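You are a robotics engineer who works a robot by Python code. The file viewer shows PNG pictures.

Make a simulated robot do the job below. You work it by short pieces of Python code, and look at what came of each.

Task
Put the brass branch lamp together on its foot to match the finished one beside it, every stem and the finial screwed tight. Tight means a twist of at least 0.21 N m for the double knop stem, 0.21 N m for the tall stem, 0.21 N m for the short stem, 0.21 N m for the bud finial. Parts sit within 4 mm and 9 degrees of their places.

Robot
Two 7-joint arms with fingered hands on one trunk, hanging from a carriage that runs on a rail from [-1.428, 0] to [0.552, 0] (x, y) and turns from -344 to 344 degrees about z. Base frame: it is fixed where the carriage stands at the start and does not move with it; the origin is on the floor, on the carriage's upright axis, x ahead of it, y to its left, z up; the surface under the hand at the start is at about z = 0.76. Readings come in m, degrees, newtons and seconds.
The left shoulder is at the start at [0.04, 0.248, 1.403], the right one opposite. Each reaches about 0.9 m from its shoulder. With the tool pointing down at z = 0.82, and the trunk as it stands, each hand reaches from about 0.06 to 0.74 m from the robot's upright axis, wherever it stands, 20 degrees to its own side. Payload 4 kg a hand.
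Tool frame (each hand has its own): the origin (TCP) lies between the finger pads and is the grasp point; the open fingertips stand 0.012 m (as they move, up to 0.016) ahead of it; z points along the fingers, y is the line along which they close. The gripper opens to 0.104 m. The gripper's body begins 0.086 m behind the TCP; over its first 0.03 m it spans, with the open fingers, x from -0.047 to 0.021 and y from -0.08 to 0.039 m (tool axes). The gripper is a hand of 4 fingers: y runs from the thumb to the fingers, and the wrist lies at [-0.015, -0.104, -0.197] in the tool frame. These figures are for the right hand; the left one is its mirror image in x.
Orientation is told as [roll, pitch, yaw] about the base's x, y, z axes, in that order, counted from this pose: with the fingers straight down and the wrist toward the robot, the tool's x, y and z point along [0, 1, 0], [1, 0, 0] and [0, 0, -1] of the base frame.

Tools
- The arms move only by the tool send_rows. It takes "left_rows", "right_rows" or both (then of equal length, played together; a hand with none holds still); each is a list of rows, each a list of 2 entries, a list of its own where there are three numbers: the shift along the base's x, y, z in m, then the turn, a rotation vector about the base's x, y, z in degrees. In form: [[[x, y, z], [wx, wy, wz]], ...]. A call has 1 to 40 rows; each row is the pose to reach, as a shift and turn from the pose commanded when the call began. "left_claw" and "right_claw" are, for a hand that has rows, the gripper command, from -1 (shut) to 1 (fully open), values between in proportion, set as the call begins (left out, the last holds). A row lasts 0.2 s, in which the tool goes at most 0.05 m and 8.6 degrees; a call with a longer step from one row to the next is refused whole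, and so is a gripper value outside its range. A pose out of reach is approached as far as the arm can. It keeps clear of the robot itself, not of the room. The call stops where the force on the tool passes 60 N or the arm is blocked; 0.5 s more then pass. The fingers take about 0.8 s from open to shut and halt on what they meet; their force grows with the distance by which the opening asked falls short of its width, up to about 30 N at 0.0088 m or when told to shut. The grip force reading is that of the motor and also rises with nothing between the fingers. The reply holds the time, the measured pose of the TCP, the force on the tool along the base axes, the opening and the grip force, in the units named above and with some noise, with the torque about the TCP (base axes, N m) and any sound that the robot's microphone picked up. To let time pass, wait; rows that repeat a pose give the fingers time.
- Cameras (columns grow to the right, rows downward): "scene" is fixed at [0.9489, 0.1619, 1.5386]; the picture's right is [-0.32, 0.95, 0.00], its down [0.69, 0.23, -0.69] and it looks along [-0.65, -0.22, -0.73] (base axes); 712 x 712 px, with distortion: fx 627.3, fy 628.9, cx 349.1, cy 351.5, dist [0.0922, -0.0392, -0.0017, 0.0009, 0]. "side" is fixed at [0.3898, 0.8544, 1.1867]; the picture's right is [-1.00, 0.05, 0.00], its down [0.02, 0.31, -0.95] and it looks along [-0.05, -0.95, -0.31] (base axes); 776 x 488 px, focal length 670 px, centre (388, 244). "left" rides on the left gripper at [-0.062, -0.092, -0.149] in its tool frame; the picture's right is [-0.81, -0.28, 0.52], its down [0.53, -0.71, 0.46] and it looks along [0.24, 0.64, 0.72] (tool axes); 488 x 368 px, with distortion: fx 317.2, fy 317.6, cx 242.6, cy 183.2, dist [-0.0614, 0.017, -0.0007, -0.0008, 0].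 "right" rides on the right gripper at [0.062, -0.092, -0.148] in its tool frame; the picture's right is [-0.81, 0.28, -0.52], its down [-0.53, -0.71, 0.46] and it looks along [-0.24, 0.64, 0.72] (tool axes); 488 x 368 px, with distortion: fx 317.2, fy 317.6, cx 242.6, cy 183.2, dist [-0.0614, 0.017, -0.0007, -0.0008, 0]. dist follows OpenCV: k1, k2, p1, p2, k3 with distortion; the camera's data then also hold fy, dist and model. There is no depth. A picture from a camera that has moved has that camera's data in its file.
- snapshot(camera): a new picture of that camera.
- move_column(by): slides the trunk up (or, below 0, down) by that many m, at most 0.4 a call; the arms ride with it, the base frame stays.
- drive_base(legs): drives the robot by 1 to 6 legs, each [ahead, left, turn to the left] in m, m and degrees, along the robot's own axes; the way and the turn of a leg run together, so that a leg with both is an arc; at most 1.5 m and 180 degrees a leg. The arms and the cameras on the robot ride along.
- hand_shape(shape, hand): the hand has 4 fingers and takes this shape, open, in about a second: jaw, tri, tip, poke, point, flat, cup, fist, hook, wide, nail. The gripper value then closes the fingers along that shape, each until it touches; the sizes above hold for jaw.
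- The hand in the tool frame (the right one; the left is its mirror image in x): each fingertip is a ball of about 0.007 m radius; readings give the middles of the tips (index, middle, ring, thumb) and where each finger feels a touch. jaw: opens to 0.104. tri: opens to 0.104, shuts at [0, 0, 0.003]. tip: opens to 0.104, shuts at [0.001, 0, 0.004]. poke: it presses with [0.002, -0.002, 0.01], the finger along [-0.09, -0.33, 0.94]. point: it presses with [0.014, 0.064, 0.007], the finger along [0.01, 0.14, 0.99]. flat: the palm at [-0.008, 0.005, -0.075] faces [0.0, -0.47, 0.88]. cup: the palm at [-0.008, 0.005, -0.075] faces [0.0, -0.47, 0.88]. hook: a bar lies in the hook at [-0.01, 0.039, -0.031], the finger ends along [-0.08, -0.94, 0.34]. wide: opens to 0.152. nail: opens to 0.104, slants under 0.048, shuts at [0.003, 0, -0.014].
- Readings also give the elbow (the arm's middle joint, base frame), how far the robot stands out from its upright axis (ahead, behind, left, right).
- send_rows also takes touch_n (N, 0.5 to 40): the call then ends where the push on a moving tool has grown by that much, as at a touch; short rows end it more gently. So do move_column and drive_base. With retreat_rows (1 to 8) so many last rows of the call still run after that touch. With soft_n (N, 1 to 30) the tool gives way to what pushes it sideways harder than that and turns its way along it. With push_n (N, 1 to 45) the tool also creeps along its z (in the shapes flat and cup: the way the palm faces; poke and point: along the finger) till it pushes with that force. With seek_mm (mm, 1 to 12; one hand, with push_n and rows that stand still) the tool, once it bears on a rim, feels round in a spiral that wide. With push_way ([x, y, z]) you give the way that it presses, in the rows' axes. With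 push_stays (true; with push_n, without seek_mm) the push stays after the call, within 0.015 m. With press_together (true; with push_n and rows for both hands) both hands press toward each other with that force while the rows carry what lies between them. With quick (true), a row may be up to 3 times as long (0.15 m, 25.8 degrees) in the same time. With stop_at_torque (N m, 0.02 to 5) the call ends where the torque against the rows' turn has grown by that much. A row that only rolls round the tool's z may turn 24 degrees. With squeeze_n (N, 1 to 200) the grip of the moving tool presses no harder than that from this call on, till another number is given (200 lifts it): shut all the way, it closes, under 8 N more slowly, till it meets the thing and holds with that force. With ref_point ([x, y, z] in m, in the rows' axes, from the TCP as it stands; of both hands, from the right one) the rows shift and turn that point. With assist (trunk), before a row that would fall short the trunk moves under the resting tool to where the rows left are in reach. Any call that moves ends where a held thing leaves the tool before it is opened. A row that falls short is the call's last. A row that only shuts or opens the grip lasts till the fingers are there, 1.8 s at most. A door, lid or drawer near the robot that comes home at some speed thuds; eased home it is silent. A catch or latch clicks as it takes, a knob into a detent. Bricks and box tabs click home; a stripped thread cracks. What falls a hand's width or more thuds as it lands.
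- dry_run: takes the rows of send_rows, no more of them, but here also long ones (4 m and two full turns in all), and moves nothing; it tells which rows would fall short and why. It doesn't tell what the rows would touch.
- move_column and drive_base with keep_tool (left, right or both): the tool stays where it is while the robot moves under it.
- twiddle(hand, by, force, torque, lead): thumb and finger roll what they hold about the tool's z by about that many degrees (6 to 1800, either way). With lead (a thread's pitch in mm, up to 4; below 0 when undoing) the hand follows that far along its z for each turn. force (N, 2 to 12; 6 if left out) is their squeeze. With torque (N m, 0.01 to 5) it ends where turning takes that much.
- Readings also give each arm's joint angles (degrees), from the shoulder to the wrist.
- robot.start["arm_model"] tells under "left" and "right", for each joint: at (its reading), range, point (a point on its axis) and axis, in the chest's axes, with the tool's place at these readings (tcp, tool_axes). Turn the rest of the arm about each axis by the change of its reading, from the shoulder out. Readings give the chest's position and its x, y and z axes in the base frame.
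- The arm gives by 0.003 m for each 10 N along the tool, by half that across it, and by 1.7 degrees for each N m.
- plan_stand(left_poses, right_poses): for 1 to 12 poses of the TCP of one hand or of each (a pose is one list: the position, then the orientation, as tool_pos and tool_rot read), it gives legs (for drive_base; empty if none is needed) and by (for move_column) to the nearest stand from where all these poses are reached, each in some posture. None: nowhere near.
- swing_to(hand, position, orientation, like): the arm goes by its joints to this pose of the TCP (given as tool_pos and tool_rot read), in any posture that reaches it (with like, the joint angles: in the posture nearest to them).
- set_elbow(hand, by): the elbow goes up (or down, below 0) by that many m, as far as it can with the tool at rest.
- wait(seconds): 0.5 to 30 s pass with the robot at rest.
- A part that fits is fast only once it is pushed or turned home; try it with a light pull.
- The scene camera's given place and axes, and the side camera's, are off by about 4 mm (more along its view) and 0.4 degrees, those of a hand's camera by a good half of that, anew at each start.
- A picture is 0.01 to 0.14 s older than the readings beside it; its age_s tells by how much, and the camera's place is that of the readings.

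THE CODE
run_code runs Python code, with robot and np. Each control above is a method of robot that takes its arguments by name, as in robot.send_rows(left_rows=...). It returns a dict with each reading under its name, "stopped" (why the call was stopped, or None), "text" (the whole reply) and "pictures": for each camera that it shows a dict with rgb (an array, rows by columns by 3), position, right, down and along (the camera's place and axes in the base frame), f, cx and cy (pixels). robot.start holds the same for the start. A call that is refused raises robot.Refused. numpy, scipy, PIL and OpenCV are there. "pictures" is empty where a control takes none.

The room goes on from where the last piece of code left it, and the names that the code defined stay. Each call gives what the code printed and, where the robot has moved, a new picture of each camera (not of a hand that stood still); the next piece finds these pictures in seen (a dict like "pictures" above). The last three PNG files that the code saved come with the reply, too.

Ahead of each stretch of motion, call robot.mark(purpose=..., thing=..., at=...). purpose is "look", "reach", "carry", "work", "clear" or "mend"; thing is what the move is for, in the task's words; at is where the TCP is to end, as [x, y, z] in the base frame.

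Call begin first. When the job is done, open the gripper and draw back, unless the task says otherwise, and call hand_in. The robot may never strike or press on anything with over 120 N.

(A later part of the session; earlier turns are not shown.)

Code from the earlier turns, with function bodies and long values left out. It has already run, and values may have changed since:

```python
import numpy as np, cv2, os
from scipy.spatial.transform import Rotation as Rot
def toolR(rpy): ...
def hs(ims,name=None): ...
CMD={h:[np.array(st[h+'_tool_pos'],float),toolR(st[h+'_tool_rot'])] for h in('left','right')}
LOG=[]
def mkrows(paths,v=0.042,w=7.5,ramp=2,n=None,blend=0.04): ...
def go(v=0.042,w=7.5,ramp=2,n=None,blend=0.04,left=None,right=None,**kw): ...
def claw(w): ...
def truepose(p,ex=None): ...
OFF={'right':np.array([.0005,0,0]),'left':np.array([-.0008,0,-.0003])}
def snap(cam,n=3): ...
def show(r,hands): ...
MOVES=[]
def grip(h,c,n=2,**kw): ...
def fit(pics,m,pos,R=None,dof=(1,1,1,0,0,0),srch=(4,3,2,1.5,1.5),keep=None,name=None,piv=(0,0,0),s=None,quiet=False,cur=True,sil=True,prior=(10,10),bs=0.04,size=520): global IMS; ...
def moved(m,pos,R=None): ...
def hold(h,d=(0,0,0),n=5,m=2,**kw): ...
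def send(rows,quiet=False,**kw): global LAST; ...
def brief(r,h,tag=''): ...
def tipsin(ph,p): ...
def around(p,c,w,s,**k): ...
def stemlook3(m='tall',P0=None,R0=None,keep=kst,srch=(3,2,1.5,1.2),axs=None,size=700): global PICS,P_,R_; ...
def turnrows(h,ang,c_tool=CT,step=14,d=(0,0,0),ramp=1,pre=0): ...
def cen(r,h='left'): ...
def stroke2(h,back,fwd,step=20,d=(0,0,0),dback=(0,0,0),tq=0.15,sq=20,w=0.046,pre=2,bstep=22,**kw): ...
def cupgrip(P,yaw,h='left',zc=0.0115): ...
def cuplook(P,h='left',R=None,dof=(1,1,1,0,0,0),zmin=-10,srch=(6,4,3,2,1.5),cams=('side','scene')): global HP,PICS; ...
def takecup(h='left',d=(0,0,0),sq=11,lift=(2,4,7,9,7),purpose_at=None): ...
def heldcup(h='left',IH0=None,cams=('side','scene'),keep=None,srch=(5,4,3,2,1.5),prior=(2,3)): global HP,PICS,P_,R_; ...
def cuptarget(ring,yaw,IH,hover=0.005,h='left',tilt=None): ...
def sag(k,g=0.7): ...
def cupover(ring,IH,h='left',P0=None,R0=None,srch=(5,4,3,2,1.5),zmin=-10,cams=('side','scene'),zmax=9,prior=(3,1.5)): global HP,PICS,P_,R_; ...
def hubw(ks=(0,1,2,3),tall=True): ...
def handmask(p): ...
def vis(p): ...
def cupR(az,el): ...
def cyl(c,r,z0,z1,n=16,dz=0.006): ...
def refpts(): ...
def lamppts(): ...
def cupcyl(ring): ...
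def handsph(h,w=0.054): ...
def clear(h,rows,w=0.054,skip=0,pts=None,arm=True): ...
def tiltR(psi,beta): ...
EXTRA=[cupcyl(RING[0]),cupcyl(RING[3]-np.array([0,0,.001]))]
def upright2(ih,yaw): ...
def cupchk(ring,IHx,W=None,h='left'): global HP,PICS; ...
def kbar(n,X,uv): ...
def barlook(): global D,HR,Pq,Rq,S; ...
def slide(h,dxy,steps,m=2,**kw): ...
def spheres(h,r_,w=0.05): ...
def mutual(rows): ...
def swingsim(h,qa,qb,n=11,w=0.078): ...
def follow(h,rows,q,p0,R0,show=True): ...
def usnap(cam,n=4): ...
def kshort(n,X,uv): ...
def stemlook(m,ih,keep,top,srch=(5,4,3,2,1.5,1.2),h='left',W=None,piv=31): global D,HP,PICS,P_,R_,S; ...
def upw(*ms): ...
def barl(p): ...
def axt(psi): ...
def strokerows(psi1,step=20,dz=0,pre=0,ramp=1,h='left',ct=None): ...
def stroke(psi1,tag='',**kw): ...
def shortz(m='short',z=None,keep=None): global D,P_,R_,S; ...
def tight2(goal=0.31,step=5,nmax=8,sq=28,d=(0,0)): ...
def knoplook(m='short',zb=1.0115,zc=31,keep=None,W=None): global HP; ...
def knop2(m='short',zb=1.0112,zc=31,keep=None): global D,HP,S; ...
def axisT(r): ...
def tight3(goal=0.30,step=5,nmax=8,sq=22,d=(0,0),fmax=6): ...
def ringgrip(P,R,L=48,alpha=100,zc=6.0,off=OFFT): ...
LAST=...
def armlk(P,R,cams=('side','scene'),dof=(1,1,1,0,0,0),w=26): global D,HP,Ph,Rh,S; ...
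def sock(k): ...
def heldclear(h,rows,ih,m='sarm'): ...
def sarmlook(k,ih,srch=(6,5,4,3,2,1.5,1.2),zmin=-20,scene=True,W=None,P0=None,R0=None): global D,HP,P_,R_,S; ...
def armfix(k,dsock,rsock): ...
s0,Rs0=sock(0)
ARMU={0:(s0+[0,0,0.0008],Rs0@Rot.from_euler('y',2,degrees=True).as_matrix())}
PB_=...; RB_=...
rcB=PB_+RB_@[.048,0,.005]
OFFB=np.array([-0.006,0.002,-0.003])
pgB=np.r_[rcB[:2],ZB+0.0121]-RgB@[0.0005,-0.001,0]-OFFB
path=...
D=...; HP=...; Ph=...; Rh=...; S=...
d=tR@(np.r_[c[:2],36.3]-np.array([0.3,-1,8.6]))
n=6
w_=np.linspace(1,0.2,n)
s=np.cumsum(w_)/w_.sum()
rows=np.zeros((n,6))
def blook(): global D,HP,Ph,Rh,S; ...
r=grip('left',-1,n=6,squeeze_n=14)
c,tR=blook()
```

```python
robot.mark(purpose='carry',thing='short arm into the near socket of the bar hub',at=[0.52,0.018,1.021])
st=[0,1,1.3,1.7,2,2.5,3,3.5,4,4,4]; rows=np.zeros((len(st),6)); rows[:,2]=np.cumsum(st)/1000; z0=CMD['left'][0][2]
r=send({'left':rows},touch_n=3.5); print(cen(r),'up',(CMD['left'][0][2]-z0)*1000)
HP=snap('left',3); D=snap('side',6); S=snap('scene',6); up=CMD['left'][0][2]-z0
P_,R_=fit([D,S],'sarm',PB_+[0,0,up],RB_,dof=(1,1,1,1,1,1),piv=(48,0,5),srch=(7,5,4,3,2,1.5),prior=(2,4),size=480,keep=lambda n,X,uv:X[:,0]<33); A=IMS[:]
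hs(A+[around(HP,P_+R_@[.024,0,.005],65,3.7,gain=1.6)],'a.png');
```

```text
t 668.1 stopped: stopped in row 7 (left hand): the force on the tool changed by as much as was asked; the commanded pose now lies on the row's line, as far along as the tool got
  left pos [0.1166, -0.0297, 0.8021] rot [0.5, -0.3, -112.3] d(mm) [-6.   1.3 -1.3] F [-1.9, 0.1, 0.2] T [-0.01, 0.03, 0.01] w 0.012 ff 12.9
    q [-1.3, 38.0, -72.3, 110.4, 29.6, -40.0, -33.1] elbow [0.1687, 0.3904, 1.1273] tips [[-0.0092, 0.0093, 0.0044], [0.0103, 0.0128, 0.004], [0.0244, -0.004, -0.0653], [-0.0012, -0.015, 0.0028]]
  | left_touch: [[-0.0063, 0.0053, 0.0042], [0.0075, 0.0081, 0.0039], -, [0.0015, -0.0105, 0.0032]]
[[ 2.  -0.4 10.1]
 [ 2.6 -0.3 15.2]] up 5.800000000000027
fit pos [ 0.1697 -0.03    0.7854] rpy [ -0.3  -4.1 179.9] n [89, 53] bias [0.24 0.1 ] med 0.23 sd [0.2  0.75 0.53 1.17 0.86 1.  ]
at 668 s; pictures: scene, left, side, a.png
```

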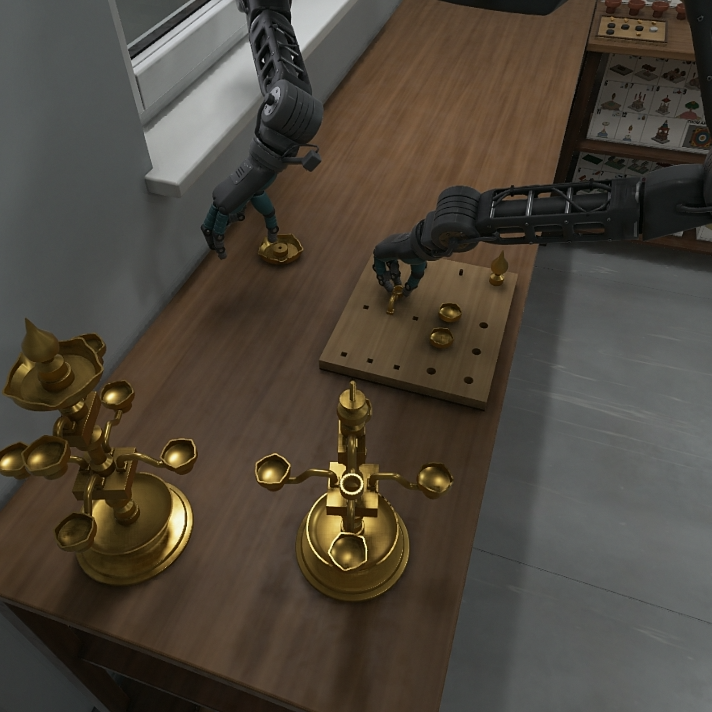

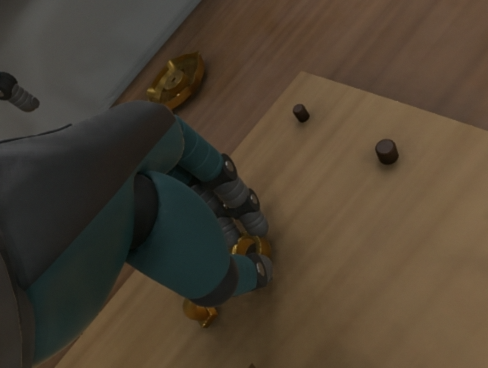

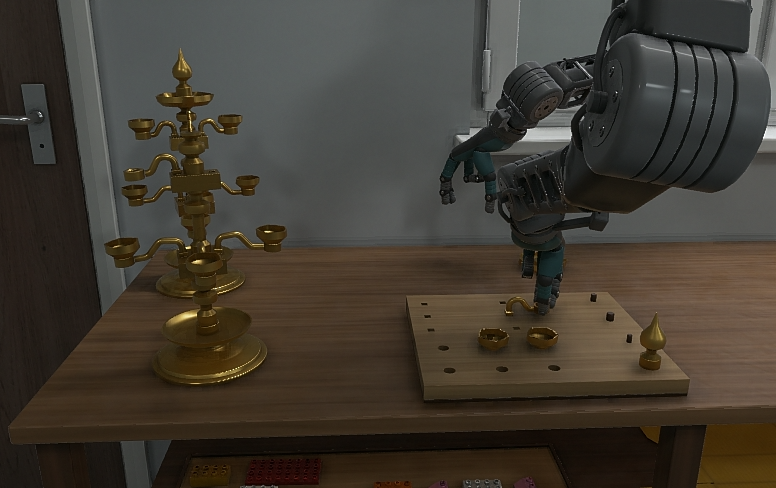

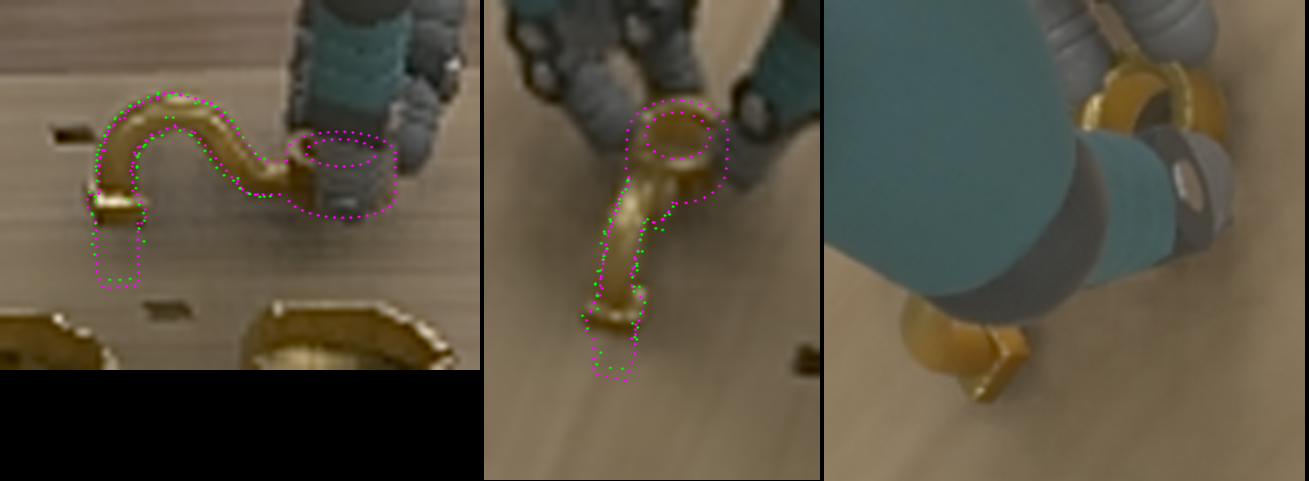

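```python
r=robot.wait(seconds=1.0); LAST={**LAST,**r}; LOG.append(r); show(r,['left'])
for i in list(range(58,62))+list(range(70,74))+list(range(80,83)):
    pre,rows_,kw,r_=MOVES[i]
    if 'left' in rows_:
        x=rows_['left'][-1]; print(i,r_['clock'],len(rows_['left']),'d',(x[:3]*1000).round(1),'rot',x[3:].round(1),{k:(round(v,2) if isinstance(v,float) else v) for k,v in kw.items()},'->',r_['left_tool_pos'],'F',r_['left_force'],'T',r_['left_torque'],r_['left_width'],(r_['stopped'] or '')[:60])
```

```text
t 669.1 stopped: None
  left pos [0.1173, -0.0279, 0.8016] rot [0.6, -0.3, -112.3] d(mm) [-5.3  3.1 -1.8] F [-2.2, -0.5, -0.5] T [-0.04, 0.03, 0.01] w 0.0123 ff 13.9
    q [-1.3, 38.1, -72.3, 110.4, 29.6, -40.0, -33.1] elbow [0.1687, 0.3904, 1.1273] tips [[-0.008, 0.0088, 0.0032], [0.0093, 0.0127, 0.0036], [0.0244, -0.004, -0.0653], [-0.0012, -0.015, 0.0028]]
  | left_mean force: [-2.12, -0.14, -0.16]
  | left_touch: [[-0.0051, 0.0058, 0.0042], [0.0073, 0.0088, 0.0044], -, [0.0009, -0.0104, 0.0039]]
  | right_mean force: [0.13, 0.15, -0.09]
58 202.0 4 d [0. 0. 0.] rot [0. 0. 0.] {'left_claw': -1, 'squeeze_n': 13} -> [0.0966, 0.0144, 0.7969] F [0.4, 1.2, 6.8] T [0.1, 0.05, -0.01] 0.0135 
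59 204.3 9 d [ 0.   0.  31.5] rot [0. 0. 0.] {} -> [0.0963, 0.0152, 0.8268] F [0.5, 0.9, -0.5] T [-0.01, 0.05, 0.01] 0.0125 
60 208.0 16 d [401.   -4.7 114.3] rot [ 2.9 -8.9 23.6] {} -> [0.4975, 0.0081, 0.9418] F [-0.6, -0.1, -0.8] T [0.02, 0.03, 0.02] 0.0121 
61 209.1 4 d [ 2.8  2.9 -3.8] rot [-2.7 -0.2 -2.2] {} -> [0.5006, 0.0114, 0.9371] F [-0.1, 0.7, -1.0] T [-0.01, 0.04, 0.04] 0.0117 
70 231.1 4 d [0. 0. 0.] rot [0. 0. 0.] {'left_claw': -1, 'squeeze_n': 13} -> [0.2179, -0.0771, 0.7949] F [1.2, 0.7, 1.5] T [-0.01, -0.03, 0.01] 0.0146 
71 233.0 8 d [ 0.  0. 31.] rot [ 0.  -2.5  0. ] {'left_claw': -1, 'squeeze_n': 13} -> [0.2176, -0.0766, 0.8141] F [0.8, 0.8, 0.3] T [-0.01, 0.03, 0.0] 0.0 stopped in row 8 (left hand): the held thing left the tool; 
72 234.7 6 d [54.2  0.7 -6.7] rot [ 0.   2.5 -1. ] {'left_claw': -0.58} -> [0.2742, -0.0763, 0.8084] F [0.7, 0.5, -0.3] T [-0.02, 0.0, 0.01] 0.0185 
73 236.0 4 d [ 0.   0.4 -1. ] rot [0. 0. 0.] {'left_claw': -1, 'squeeze_n': 10} -> [0.2732, -0.076, 0.8062] F [-0.7, -0.3, 0.2] T [-0.04, -0.01, 0.01] 0.002 
80 250.3 5 d [0. 0. 0.] rot [0. 0. 0.] {'left_claw': -1, 'squeeze_n': 13} -> [0.2389, -0.0452, 0.7965] F [0.2, 0.0, 1.8] T [-0.02, -0.04, -0.04] 0.0127 
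81 252.0 6 d [ 0.   0.  29.5] rot [0. 0. 0.] {'left_claw': -1, 'squeeze_n': 13} -> [0.238, -0.0447, 0.8236] F [-0.4, -0.4, -1.2] T [0.0, -0.02, 0.0] 0.0122 
82 253.2 4 d [ 0.  0. 10.] rot [0. 0. 0.] {'left_claw': -1, 'squeeze_n': 18} -> [0.2379, -0.0443, 0.834] F [-1.1, 0.6, -0.4] T [-0.04, 0.04, 0.04] 0.0117
at 669 s; pictures: scene, side
```

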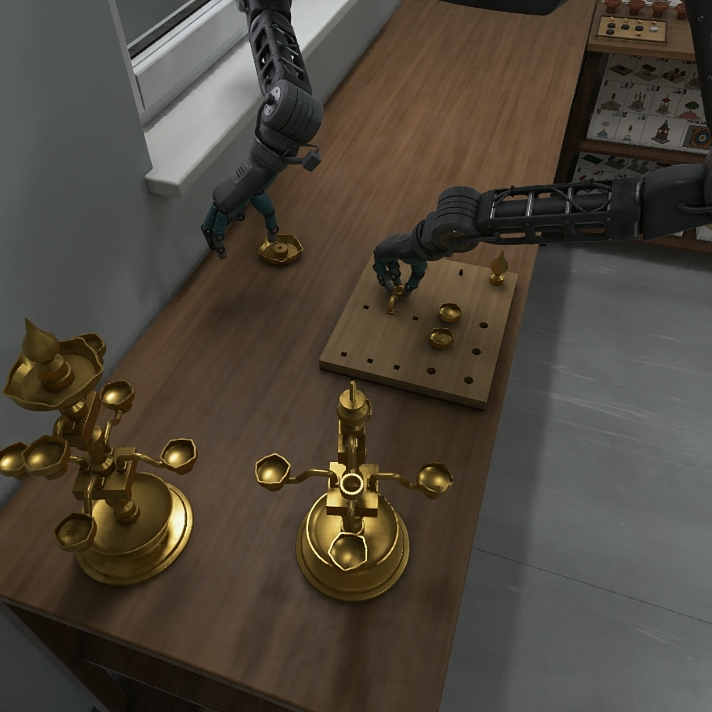

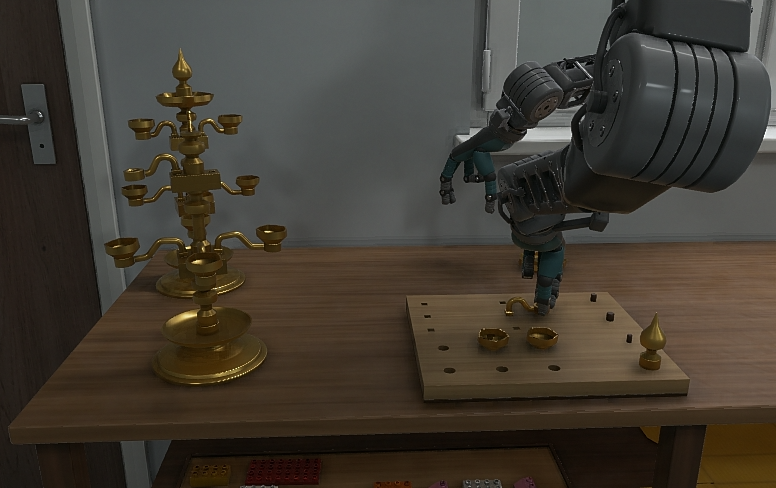

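```python
rows=np.zeros((6,6)); rows[:,0]=-0.0011; rows[1,4]=-2; rows[2:,4]=-4
r=send({'left':rows}); print(cen(r))
def blift():
    global HP,D,S,P_,R_
    HP=snap('left',3); D=snap('side',6); S=snap('scene',6)
    P_,R_=fit([D,S],'sarm',P_,R_,dof=(1,1,1,1,1,1),piv=(24,0,5),srch=(7,5,4,3,2,1.5),prior=(3,4),size=480,keep=lambda n,X,uv:(X[:,0]<33)&(X[:,2]>0.3)); A=IMS[:]
    print('peg up',((P_[2]-PB_[2])*1000).round(1),'ring up',(((P_+R_@[.048,0,.005])[2]-rcB[2])*1000).round(1))
    hs(A+[around(HP,P_+R_@[.024,0,.005],65,3.7,gain=1.6)],'a.png')
blift()
```

```text
t 670.4 stopped: None
  left pos [0.1168, -0.0291, 0.801] rot [4.0, 1.1, -112.1] d(mm) [-4.7  1.9 -2.4] F [-0.6, 0.6, 0.0] T [0.01, 0.0, 0.04] w 0.0134 ff 9.7
    q [-4.0, 37.6, -71.4, 111.3, 22.1, -40.2, -31.0] elbow [0.1554, 0.3963, 1.1262] tips [[-0.0093, 0.0089, 0.0036], [0.0102, 0.0132, 0.0031], [0.0244, -0.004, -0.0653], [0.0001, -0.0154, 0.0029]]
  | left_mean force: [0.42, 0.27, -1.41]
  | left_touch: [[-0.0052, 0.0056, 0.0042], [0.0081, 0.0088, 0.0026], -, [0.0018, -0.0102, 0.0034]]
  | right_mean force: [-0.21, 0.24, -0.24]
[[ 3.2 -0.1 10.2]
 [ 3.  -0.3 15.3]]
fit pos [ 0.169  -0.0318  0.7838] rpy [  0.4  -6.6 179.4] n [74, 41] bias [0.07 0.01] med 0.29 sd [0.25 0.69 0.34 1.48 1.21 1.62]
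peg up 0.2 ring up 5.1
at 670 s; pictures: scene, left, side, a.png
```

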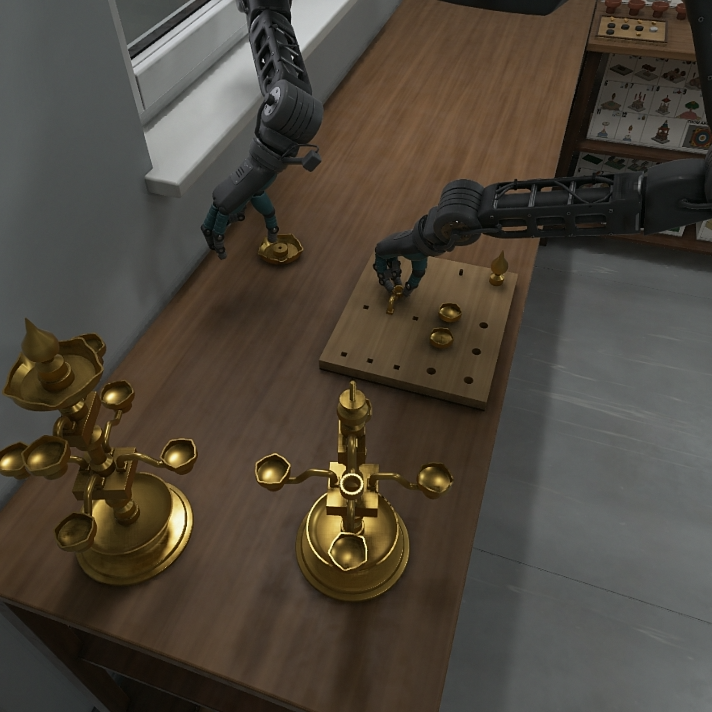

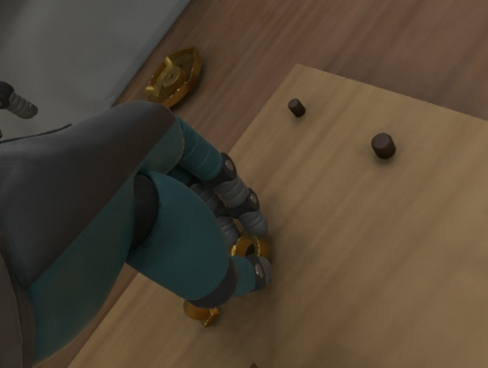

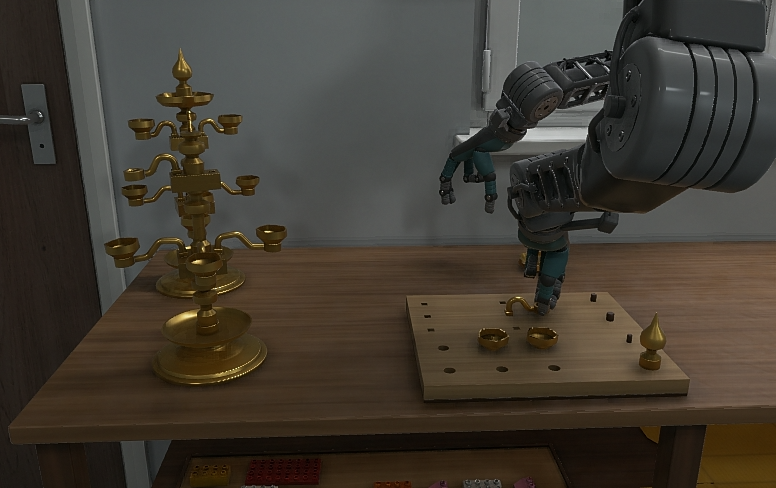

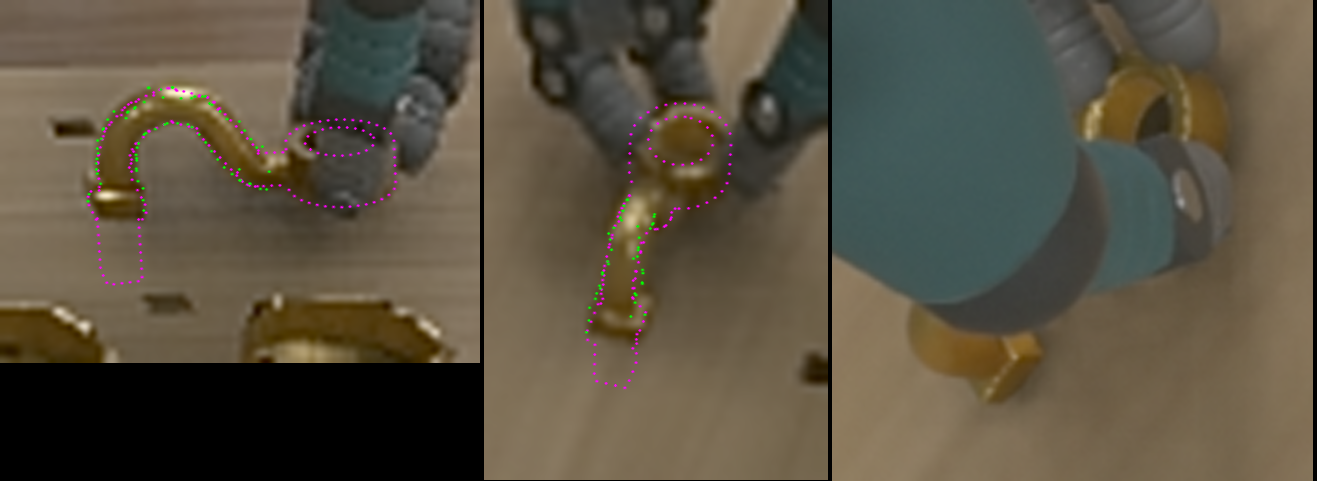

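```python
import inspect
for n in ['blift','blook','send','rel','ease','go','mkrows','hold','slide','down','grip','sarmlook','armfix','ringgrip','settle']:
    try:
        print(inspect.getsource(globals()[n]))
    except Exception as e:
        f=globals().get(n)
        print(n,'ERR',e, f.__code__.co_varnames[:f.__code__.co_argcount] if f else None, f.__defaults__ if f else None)
print(CMD, OFF)
print(LAST['text'])
```

```text
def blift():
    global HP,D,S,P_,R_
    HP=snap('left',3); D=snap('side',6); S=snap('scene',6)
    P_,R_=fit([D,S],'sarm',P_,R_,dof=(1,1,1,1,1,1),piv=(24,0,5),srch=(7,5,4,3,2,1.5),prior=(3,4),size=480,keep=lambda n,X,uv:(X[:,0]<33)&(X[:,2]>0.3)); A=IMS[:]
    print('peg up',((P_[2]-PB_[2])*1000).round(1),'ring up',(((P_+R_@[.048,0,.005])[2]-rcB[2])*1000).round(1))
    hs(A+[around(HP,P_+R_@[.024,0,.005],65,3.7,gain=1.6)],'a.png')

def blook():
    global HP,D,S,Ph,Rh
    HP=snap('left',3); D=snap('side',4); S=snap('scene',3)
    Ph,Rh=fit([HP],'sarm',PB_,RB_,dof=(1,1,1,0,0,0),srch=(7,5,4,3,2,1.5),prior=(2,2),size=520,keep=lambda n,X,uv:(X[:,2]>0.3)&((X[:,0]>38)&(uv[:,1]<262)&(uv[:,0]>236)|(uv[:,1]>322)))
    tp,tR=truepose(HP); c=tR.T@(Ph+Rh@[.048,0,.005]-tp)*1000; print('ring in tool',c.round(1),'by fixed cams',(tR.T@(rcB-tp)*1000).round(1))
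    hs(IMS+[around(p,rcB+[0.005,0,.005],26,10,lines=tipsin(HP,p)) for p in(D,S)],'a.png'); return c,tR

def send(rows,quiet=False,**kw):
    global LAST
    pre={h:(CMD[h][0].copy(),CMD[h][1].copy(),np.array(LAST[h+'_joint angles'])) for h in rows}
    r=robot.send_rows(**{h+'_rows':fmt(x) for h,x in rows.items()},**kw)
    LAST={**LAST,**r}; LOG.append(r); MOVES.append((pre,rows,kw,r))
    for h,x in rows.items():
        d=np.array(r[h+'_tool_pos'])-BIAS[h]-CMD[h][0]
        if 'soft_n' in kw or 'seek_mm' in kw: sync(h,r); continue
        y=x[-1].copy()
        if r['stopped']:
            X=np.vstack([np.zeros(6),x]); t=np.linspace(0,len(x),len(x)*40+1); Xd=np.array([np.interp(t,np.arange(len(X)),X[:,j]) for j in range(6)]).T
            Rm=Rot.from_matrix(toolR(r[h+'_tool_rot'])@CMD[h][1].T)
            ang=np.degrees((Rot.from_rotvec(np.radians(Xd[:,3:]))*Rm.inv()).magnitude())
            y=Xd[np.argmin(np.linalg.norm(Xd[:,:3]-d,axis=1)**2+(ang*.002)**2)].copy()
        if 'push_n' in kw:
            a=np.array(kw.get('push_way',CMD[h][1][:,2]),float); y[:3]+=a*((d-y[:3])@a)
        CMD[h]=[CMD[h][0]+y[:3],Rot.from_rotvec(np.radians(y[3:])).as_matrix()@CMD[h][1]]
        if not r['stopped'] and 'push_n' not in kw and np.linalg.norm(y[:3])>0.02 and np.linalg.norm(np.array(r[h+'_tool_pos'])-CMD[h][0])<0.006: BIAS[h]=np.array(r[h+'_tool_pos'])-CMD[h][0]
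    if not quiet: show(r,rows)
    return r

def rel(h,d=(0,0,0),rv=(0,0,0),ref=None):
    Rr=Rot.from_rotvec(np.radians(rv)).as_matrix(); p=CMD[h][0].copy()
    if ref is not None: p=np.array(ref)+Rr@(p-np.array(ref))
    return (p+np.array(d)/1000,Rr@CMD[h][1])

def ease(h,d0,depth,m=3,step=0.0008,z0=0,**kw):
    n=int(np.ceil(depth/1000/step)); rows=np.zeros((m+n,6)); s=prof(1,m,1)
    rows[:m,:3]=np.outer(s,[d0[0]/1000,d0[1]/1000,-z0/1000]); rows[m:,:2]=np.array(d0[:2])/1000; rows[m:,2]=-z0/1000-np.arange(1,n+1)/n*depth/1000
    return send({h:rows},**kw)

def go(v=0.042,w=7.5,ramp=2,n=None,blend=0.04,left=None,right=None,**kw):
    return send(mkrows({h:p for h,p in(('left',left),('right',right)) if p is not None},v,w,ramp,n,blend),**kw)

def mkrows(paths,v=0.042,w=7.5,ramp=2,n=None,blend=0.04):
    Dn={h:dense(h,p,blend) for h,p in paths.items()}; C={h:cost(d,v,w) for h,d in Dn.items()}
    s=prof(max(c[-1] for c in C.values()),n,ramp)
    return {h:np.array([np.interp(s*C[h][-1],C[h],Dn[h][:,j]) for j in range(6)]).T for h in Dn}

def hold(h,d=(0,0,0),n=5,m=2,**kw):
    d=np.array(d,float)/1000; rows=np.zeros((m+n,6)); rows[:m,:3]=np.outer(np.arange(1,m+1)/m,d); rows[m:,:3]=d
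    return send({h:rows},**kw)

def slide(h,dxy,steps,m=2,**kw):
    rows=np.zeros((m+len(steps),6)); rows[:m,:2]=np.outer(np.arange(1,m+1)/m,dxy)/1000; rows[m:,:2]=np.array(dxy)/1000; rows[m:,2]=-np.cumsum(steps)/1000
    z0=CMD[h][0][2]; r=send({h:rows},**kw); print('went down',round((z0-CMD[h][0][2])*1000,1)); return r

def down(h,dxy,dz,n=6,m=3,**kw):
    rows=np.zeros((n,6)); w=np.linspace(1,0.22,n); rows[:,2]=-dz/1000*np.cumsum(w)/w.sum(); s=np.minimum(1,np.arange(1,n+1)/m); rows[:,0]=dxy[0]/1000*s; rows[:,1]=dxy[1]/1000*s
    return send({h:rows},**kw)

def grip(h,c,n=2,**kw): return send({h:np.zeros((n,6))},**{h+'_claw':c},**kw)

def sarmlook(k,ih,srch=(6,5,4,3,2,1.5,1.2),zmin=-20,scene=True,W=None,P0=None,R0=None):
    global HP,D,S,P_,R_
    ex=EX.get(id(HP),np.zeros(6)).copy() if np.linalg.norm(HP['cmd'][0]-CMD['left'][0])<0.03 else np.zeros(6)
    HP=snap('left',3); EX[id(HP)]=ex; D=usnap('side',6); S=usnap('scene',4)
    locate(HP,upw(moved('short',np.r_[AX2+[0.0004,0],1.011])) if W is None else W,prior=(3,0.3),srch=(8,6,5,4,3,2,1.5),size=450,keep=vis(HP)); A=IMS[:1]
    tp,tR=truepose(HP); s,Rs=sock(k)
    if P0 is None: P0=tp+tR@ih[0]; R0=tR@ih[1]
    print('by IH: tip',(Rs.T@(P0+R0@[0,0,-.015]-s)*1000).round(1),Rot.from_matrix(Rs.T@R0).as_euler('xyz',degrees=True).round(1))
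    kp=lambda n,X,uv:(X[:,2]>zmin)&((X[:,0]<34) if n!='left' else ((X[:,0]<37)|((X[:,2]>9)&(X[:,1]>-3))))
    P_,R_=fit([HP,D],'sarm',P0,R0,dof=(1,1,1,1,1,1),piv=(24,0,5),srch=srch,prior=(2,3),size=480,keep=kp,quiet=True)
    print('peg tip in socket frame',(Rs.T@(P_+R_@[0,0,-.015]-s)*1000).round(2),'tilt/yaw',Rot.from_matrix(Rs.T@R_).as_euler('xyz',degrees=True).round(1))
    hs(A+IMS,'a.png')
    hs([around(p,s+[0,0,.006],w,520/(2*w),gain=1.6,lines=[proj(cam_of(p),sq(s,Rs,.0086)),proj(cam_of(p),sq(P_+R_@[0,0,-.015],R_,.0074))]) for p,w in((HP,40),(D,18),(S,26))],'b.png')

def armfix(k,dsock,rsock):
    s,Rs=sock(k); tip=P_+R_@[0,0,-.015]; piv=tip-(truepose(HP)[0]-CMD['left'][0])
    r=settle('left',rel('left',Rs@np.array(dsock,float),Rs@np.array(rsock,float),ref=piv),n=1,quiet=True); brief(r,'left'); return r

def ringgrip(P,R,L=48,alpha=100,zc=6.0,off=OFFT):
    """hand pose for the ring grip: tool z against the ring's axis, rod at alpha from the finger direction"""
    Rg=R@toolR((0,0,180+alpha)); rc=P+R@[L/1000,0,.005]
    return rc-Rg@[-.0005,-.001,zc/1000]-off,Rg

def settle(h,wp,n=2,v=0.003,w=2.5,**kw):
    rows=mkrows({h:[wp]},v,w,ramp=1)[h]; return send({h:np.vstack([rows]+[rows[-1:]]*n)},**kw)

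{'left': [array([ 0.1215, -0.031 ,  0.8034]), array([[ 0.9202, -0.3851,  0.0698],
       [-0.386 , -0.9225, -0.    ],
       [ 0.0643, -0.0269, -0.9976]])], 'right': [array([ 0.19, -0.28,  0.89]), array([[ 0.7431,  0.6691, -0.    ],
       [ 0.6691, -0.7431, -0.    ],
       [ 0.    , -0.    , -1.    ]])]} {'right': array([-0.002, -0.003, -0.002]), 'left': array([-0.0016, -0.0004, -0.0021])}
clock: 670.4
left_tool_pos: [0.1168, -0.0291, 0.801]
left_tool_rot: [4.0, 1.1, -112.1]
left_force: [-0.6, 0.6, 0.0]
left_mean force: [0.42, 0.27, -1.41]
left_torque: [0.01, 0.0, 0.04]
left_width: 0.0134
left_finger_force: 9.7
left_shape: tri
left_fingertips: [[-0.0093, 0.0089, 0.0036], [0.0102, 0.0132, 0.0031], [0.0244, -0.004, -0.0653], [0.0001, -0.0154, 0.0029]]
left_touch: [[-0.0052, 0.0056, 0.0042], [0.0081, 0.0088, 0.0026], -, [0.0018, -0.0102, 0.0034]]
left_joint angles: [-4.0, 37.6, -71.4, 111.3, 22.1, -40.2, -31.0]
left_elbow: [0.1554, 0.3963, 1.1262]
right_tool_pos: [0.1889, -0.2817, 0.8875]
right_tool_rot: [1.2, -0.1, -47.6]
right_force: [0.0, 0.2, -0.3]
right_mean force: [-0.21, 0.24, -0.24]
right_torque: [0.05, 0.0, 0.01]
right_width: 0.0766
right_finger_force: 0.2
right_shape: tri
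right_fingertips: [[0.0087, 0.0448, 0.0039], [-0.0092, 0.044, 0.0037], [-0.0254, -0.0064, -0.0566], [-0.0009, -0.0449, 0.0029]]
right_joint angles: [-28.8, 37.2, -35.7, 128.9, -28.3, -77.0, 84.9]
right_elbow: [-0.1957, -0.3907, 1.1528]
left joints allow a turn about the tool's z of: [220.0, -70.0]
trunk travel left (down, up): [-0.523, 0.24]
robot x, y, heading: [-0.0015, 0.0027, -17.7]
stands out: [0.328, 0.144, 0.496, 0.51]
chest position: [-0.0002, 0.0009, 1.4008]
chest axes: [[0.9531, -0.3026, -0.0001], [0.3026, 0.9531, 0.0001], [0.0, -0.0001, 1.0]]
at 670 s; pictures: none, as the robot has not moved
```

```python
blift()
print(P_, Rot.from_matrix(RB_.T@R_).as_euler('xyz',degrees=True))
from PIL import Image
Image.fromarray(HP['rgb']).resize((976,736)).save('hp1.png')
hs([around(D,P_+R_@[.024,0,.005],50,8,gain=1.5),around(S,P_+R_@[.024,0,.005],50,8,gain=1.5)],'b.png')
```

```text
fit pos [ 0.1688 -0.0322  0.7832] rpy [  1.4  -8.4 179.5] n [74, 45] bias [ 0.04 -0.02] med 0.29 sd [0.25 0.67 0.33 1.38 1.15 1.59]
peg up -0.4 ring up 6.0
[ 0.1688 -0.0322  0.7832] [ 1.3593 -7.6357 -0.7447]
Traceback (most recent call last):
  File "code264", line 4, in <module>
    Image.fromarray(HP['rgb']).resize((976,736)).save('hp1.png')
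    ~~~~~~~~~~~~~~~^^^^^^^^^^^
TypeError: Cannot handle this data type: (1, 1, 3), <f4
at 670 s; pictures: a.png
```

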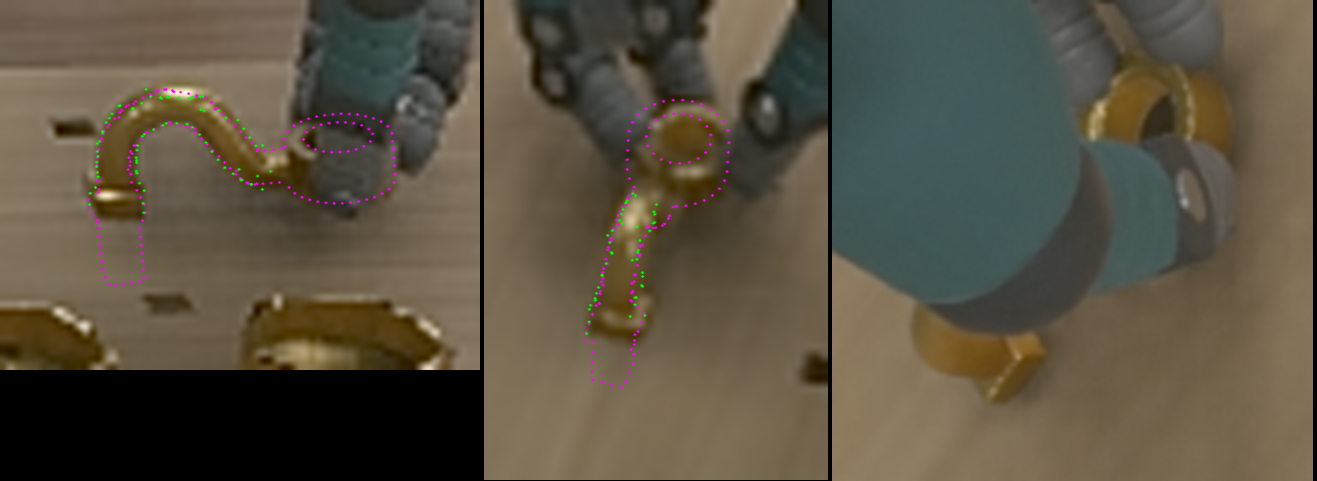

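```python
robot.mark(purpose='mend',thing='short arm (binds in its board hole)',at=[0.115,-0.029,0.805])
rows=np.zeros((5,6)); rows[:,:3]=np.array([[-0.9,0,0.3],[-1.5,0,1.5],[-1.7,0,3.2],[-1.7,0,3.2],[-1.7,0,3.2]])/1000
r=send({'left':rows})
blift()
```

```text
t 671.6 stopped: None
  left pos [0.1166, -0.0293, 0.8041] rot [4.0, 1.2, -112.1] d(mm) [-3.2  1.7 -2.5] F [0.9, 0.3, -3.6] T [0.02, 0.03, 0.05] w 0.0126 ff 14.1
    q [-4.1, 37.6, -71.4, 111.8, 21.9, -40.6, -30.8] elbow [0.1554, 0.3963, 1.1262] tips [[-0.0092, 0.009, 0.0041], [0.0087, 0.013, 0.0038], [0.0244, -0.004, -0.0653], [0.0001, -0.0154, 0.0029]]
  | left_mean force: [1.77, -0.32, -4.26]
  | left_touch: [[-0.0057, 0.0047, 0.0036], [0.0081, 0.009, 0.004], -, [0.0024, -0.01, 0.0045]]
  | right_mean force: [-0.3, 0.15, 0.06]
fit pos [ 0.1688 -0.0327  0.7823] rpy [  1.9  -9.9 179.9] n [74, 44] bias [-0.1   0.01] med 0.3 sd [0.25 0.65 0.36 1.36 1.26 1.57]
peg up -1.3 ring up 6.3
at 672 s; pictures: scene, side, a.png
```

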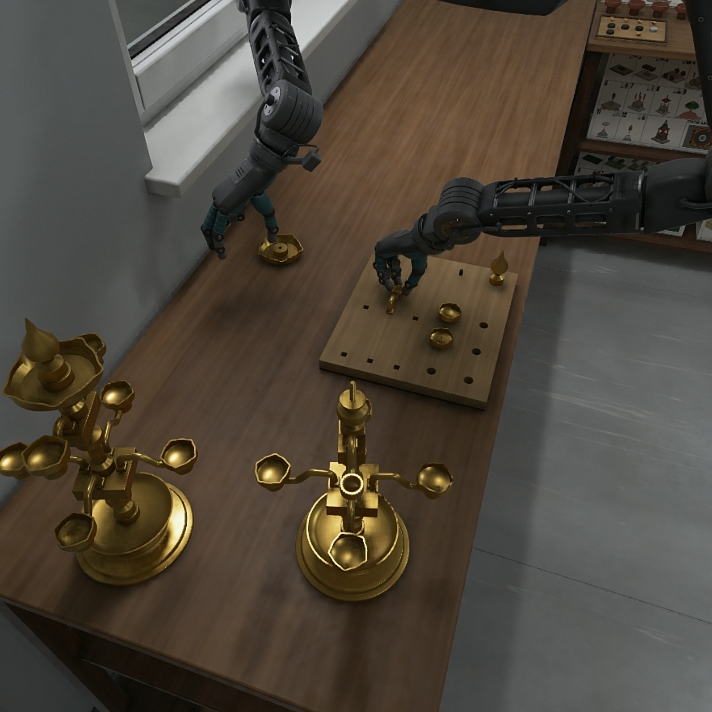

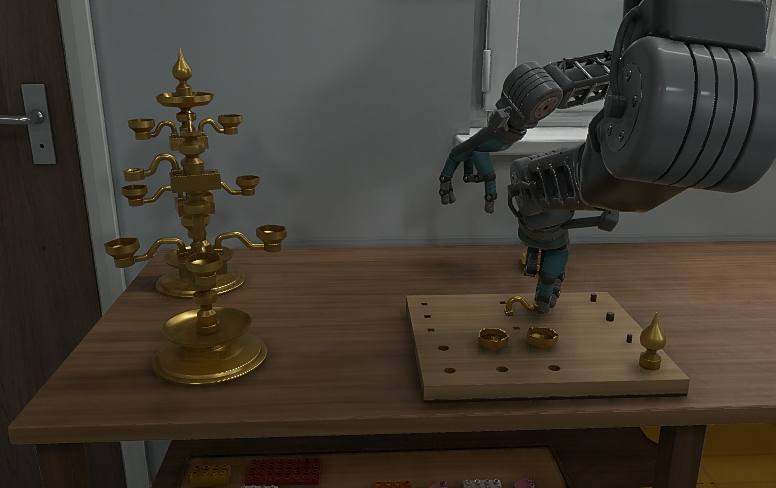

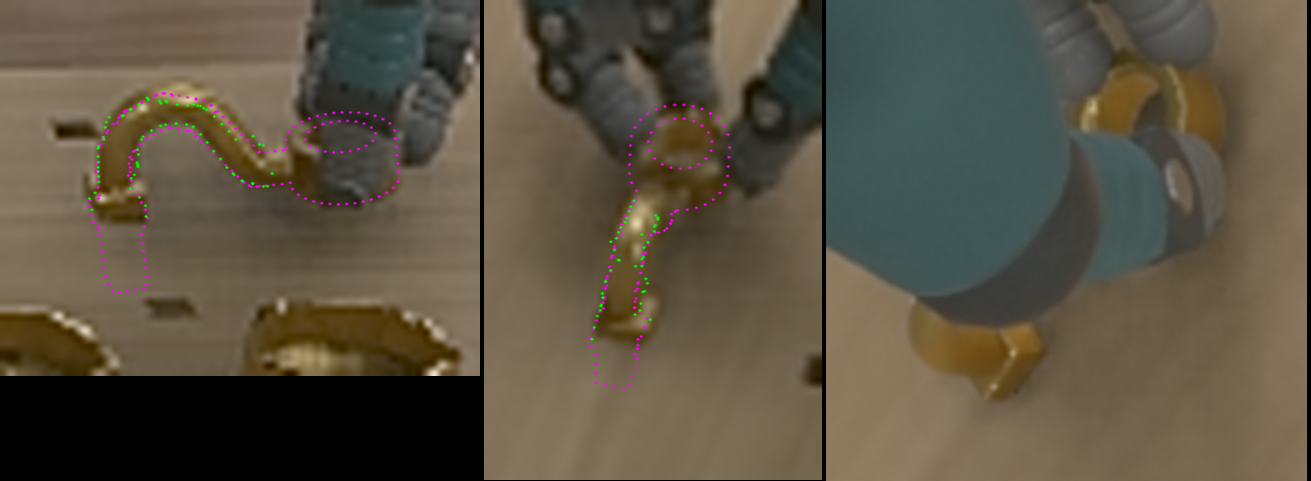

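```python
rows=np.zeros((6,6)); s=np.array([0.35,0.75,1,1,1,1]); rows[:,2]=-0.0056*s; rows[:,4]=-4*s; rows[:,1]=-0.0003*s
r=send({'left':rows})
def blift2():
    global HP,D,S,P_,R_
    HP=snap('left',3); D=snap('side',8); S=snap('scene',6)
    P_,R_=fit([D,S],'sarm',P_,R_,dof=(1,1,1,1,1,1),piv=(24,0,5),srch=(7,5,4,3,2,1.5),prior=(3,4),size=480,keep=lambda n,X,uv:(X[:,0]<33)&(X[:,2]>0.3)); A=IMS[:]
    print('peg up',((P_[2]-PB_[2])*1000).round(1),'ring up',(((P_+R_@[.048,0,.005])[2]-rcB[2])*1000).round(1))
    hs([around(D,PB_+[-.022,0,.008],36,10,gain=1.5),A[1],around(HP,P_+R_@[.024,0,.005],65,3.7,gain=1.6)],'a.png')
P_=PB_+[0,-0.001,0.001]; R_=RB_.copy(); blift2()
```

```text
t 673.2 stopped: None
  left pos [0.1153, -0.0293, 0.8025] rot [7.9, 2.7, -111.8] d(mm) [-4.5  2.   1.5] F [0.5, 1.9, 5.9] T [0.01, 0.02, 0.01] w 0.0086 ff 13.7
    q [-7.2, 36.7, -70.4, 112.2, 13.6, -40.9, -28.8] elbow [0.1394, 0.3954, 1.1215] tips [[-0.0083, 0.0051, 0.0021], [0.009, 0.0105, 0.0028], [0.0244, -0.004, -0.0653], [0.0014, -0.0108, 0.002]]
  | left_mean force: [0.13, 1.5, 5.13]
  | left_touch: [[-0.0059, 0.0031, 0.0061], [0.006, 0.0075, 0.0098], -, [0.0025, -0.0132, 0.0096]]
  | right_mean force: [0.4, 0.18, -0.1]
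fit pos [ 0.1695 -0.0313  0.7821] rpy [   1.2   -1.5 -179.4] n [73, 38] bias [-0.2   0.09] med 0.22 sd [0.27 0.54 0.33 1.39 1.11 1.31]
peg up -1.5 ring up -0.9
at 673 s; pictures: scene, left, side, a.png
```

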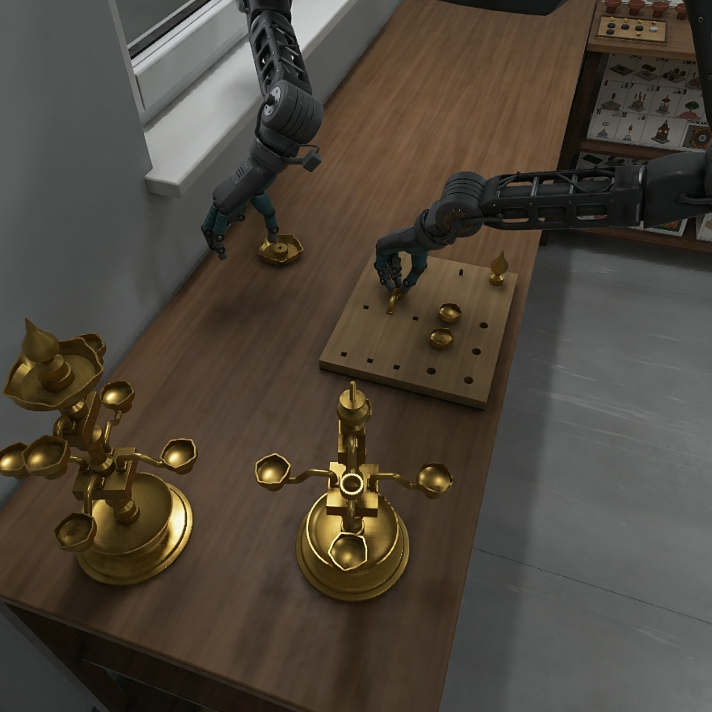

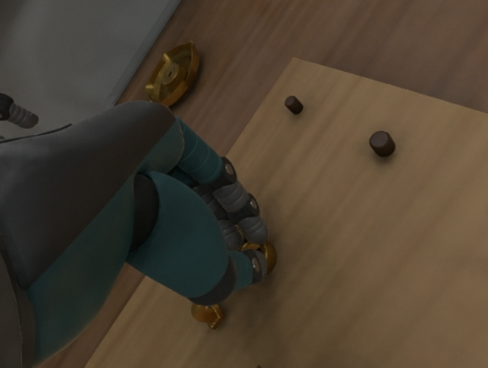

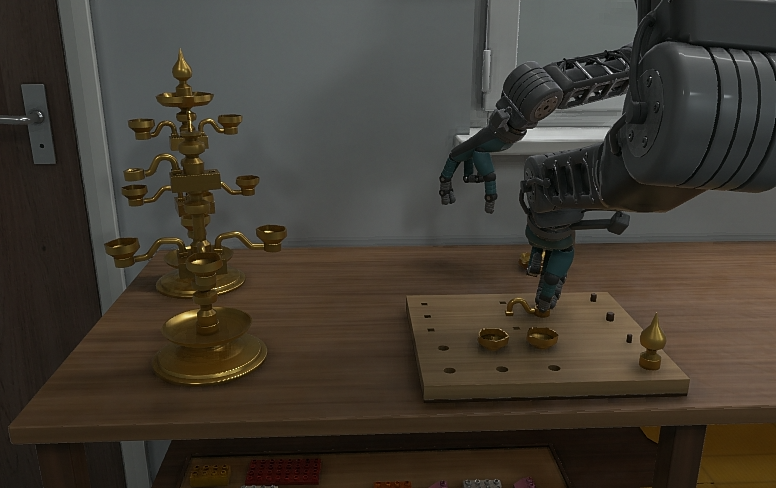

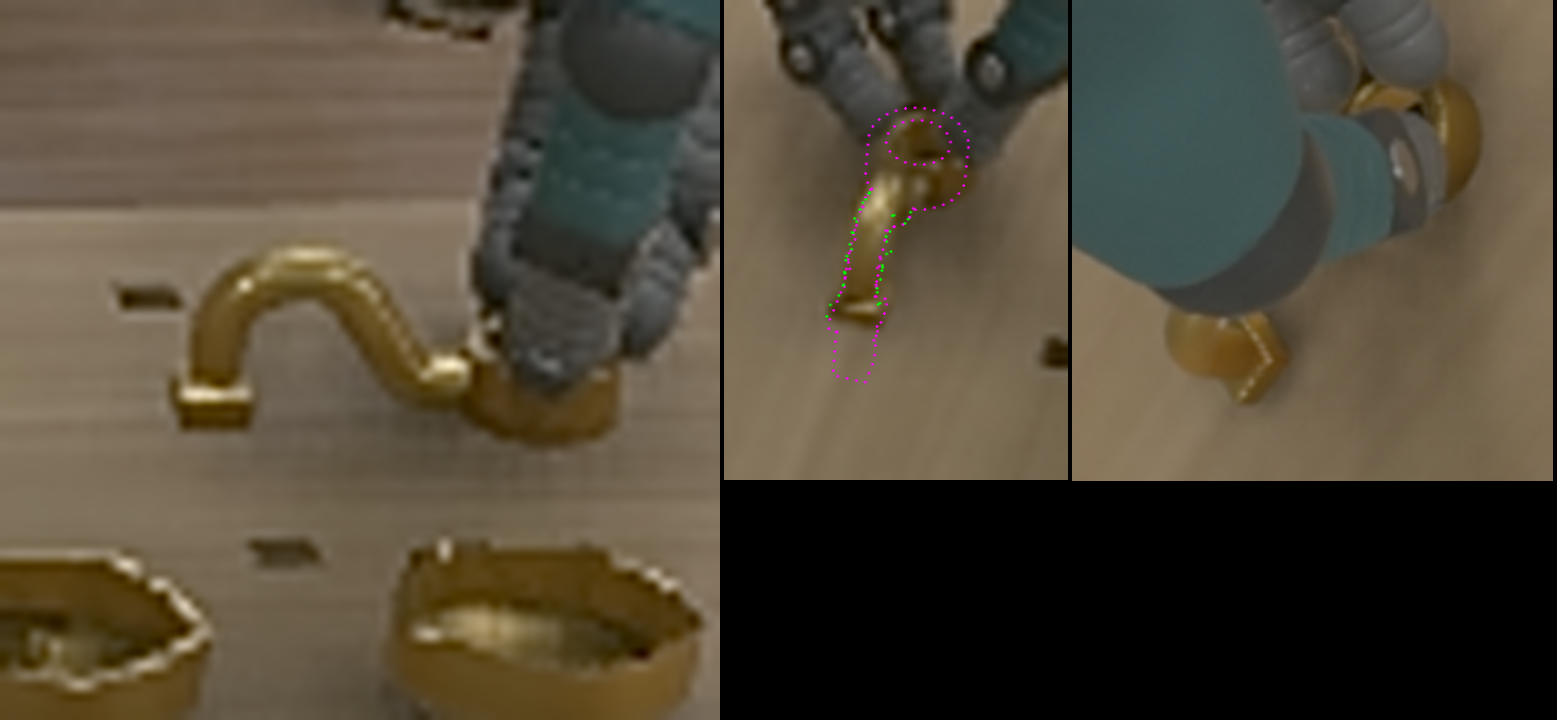

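```python
robot.mark(purpose='mend',thing='short arm (grip its ring anew, centred)',at=[0.1204,-0.0315,0.798])
Rn=Rot.from_rotvec(np.radians([0,3,0])).as_matrix()@toolR((0,0,-120.5))
pn=np.array([0.1247,-0.0338,0.8015])
rows=mkrows({'left':[(pn,Rn)]},0.003,4.0,ramp=1)['left']
rows=np.vstack([np.array([[0,0,0.001,0,0,0]]),rows+[0,0,0,0,0,0]])
print((rows*[1000,1000,1000,1,1,1]).round(1))
r=send({'left':rows},left_claw=claw(0.036))
PB0,RB0=PB_.copy(),RB_.copy()
c,tR=blook()
```

```text
[[ 0.   0.   1.   0.   0.   0. ]
 [ 0.6 -0.3  0.1  0.   1.4 -1. ]
 [ 1.8 -0.9  0.2  0.1  4.1 -2.9]
 [ 3.1 -1.6  0.3  0.2  6.9 -4.9]
 [ 4.3 -2.2  0.4  0.3  9.6 -6.8]
 [ 4.9 -2.5  0.5  0.3 11.  -7.8]]
t 675.3 stopped: None
  left pos [0.1207, -0.032, 0.7998] rot [-2.0, -1.8, -119.9] d(mm) [-4.   1.8 -1.7] F [0.1, 0.6, 0.4] T [0.02, -0.05, 0.02] w 0.0379 ff 0.0
    q [6.3, 37.6, -77.1, 107.4, 43.5, -41.0, -43.6] elbow [0.2009, 0.3829, 1.127] tips [[-0.009, 0.0249, 0.0047], [0.009, 0.0248, 0.0039], [0.0251, -0.0067, -0.0559], [0.0006, -0.0271, 0.0028]]
fit pos [ 0.1698 -0.0316  0.7835] rpy [   0.1   -0.7 -179.7] n [99] bias [0.11] med 0.27 sd [0.08 0.37 0.53]
ring in tool [-1.9 -1.8 10.3] by fixed cams [-3.3 -2.7 10.2]
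at 675 s; pictures: scene, left, side, a.png
```

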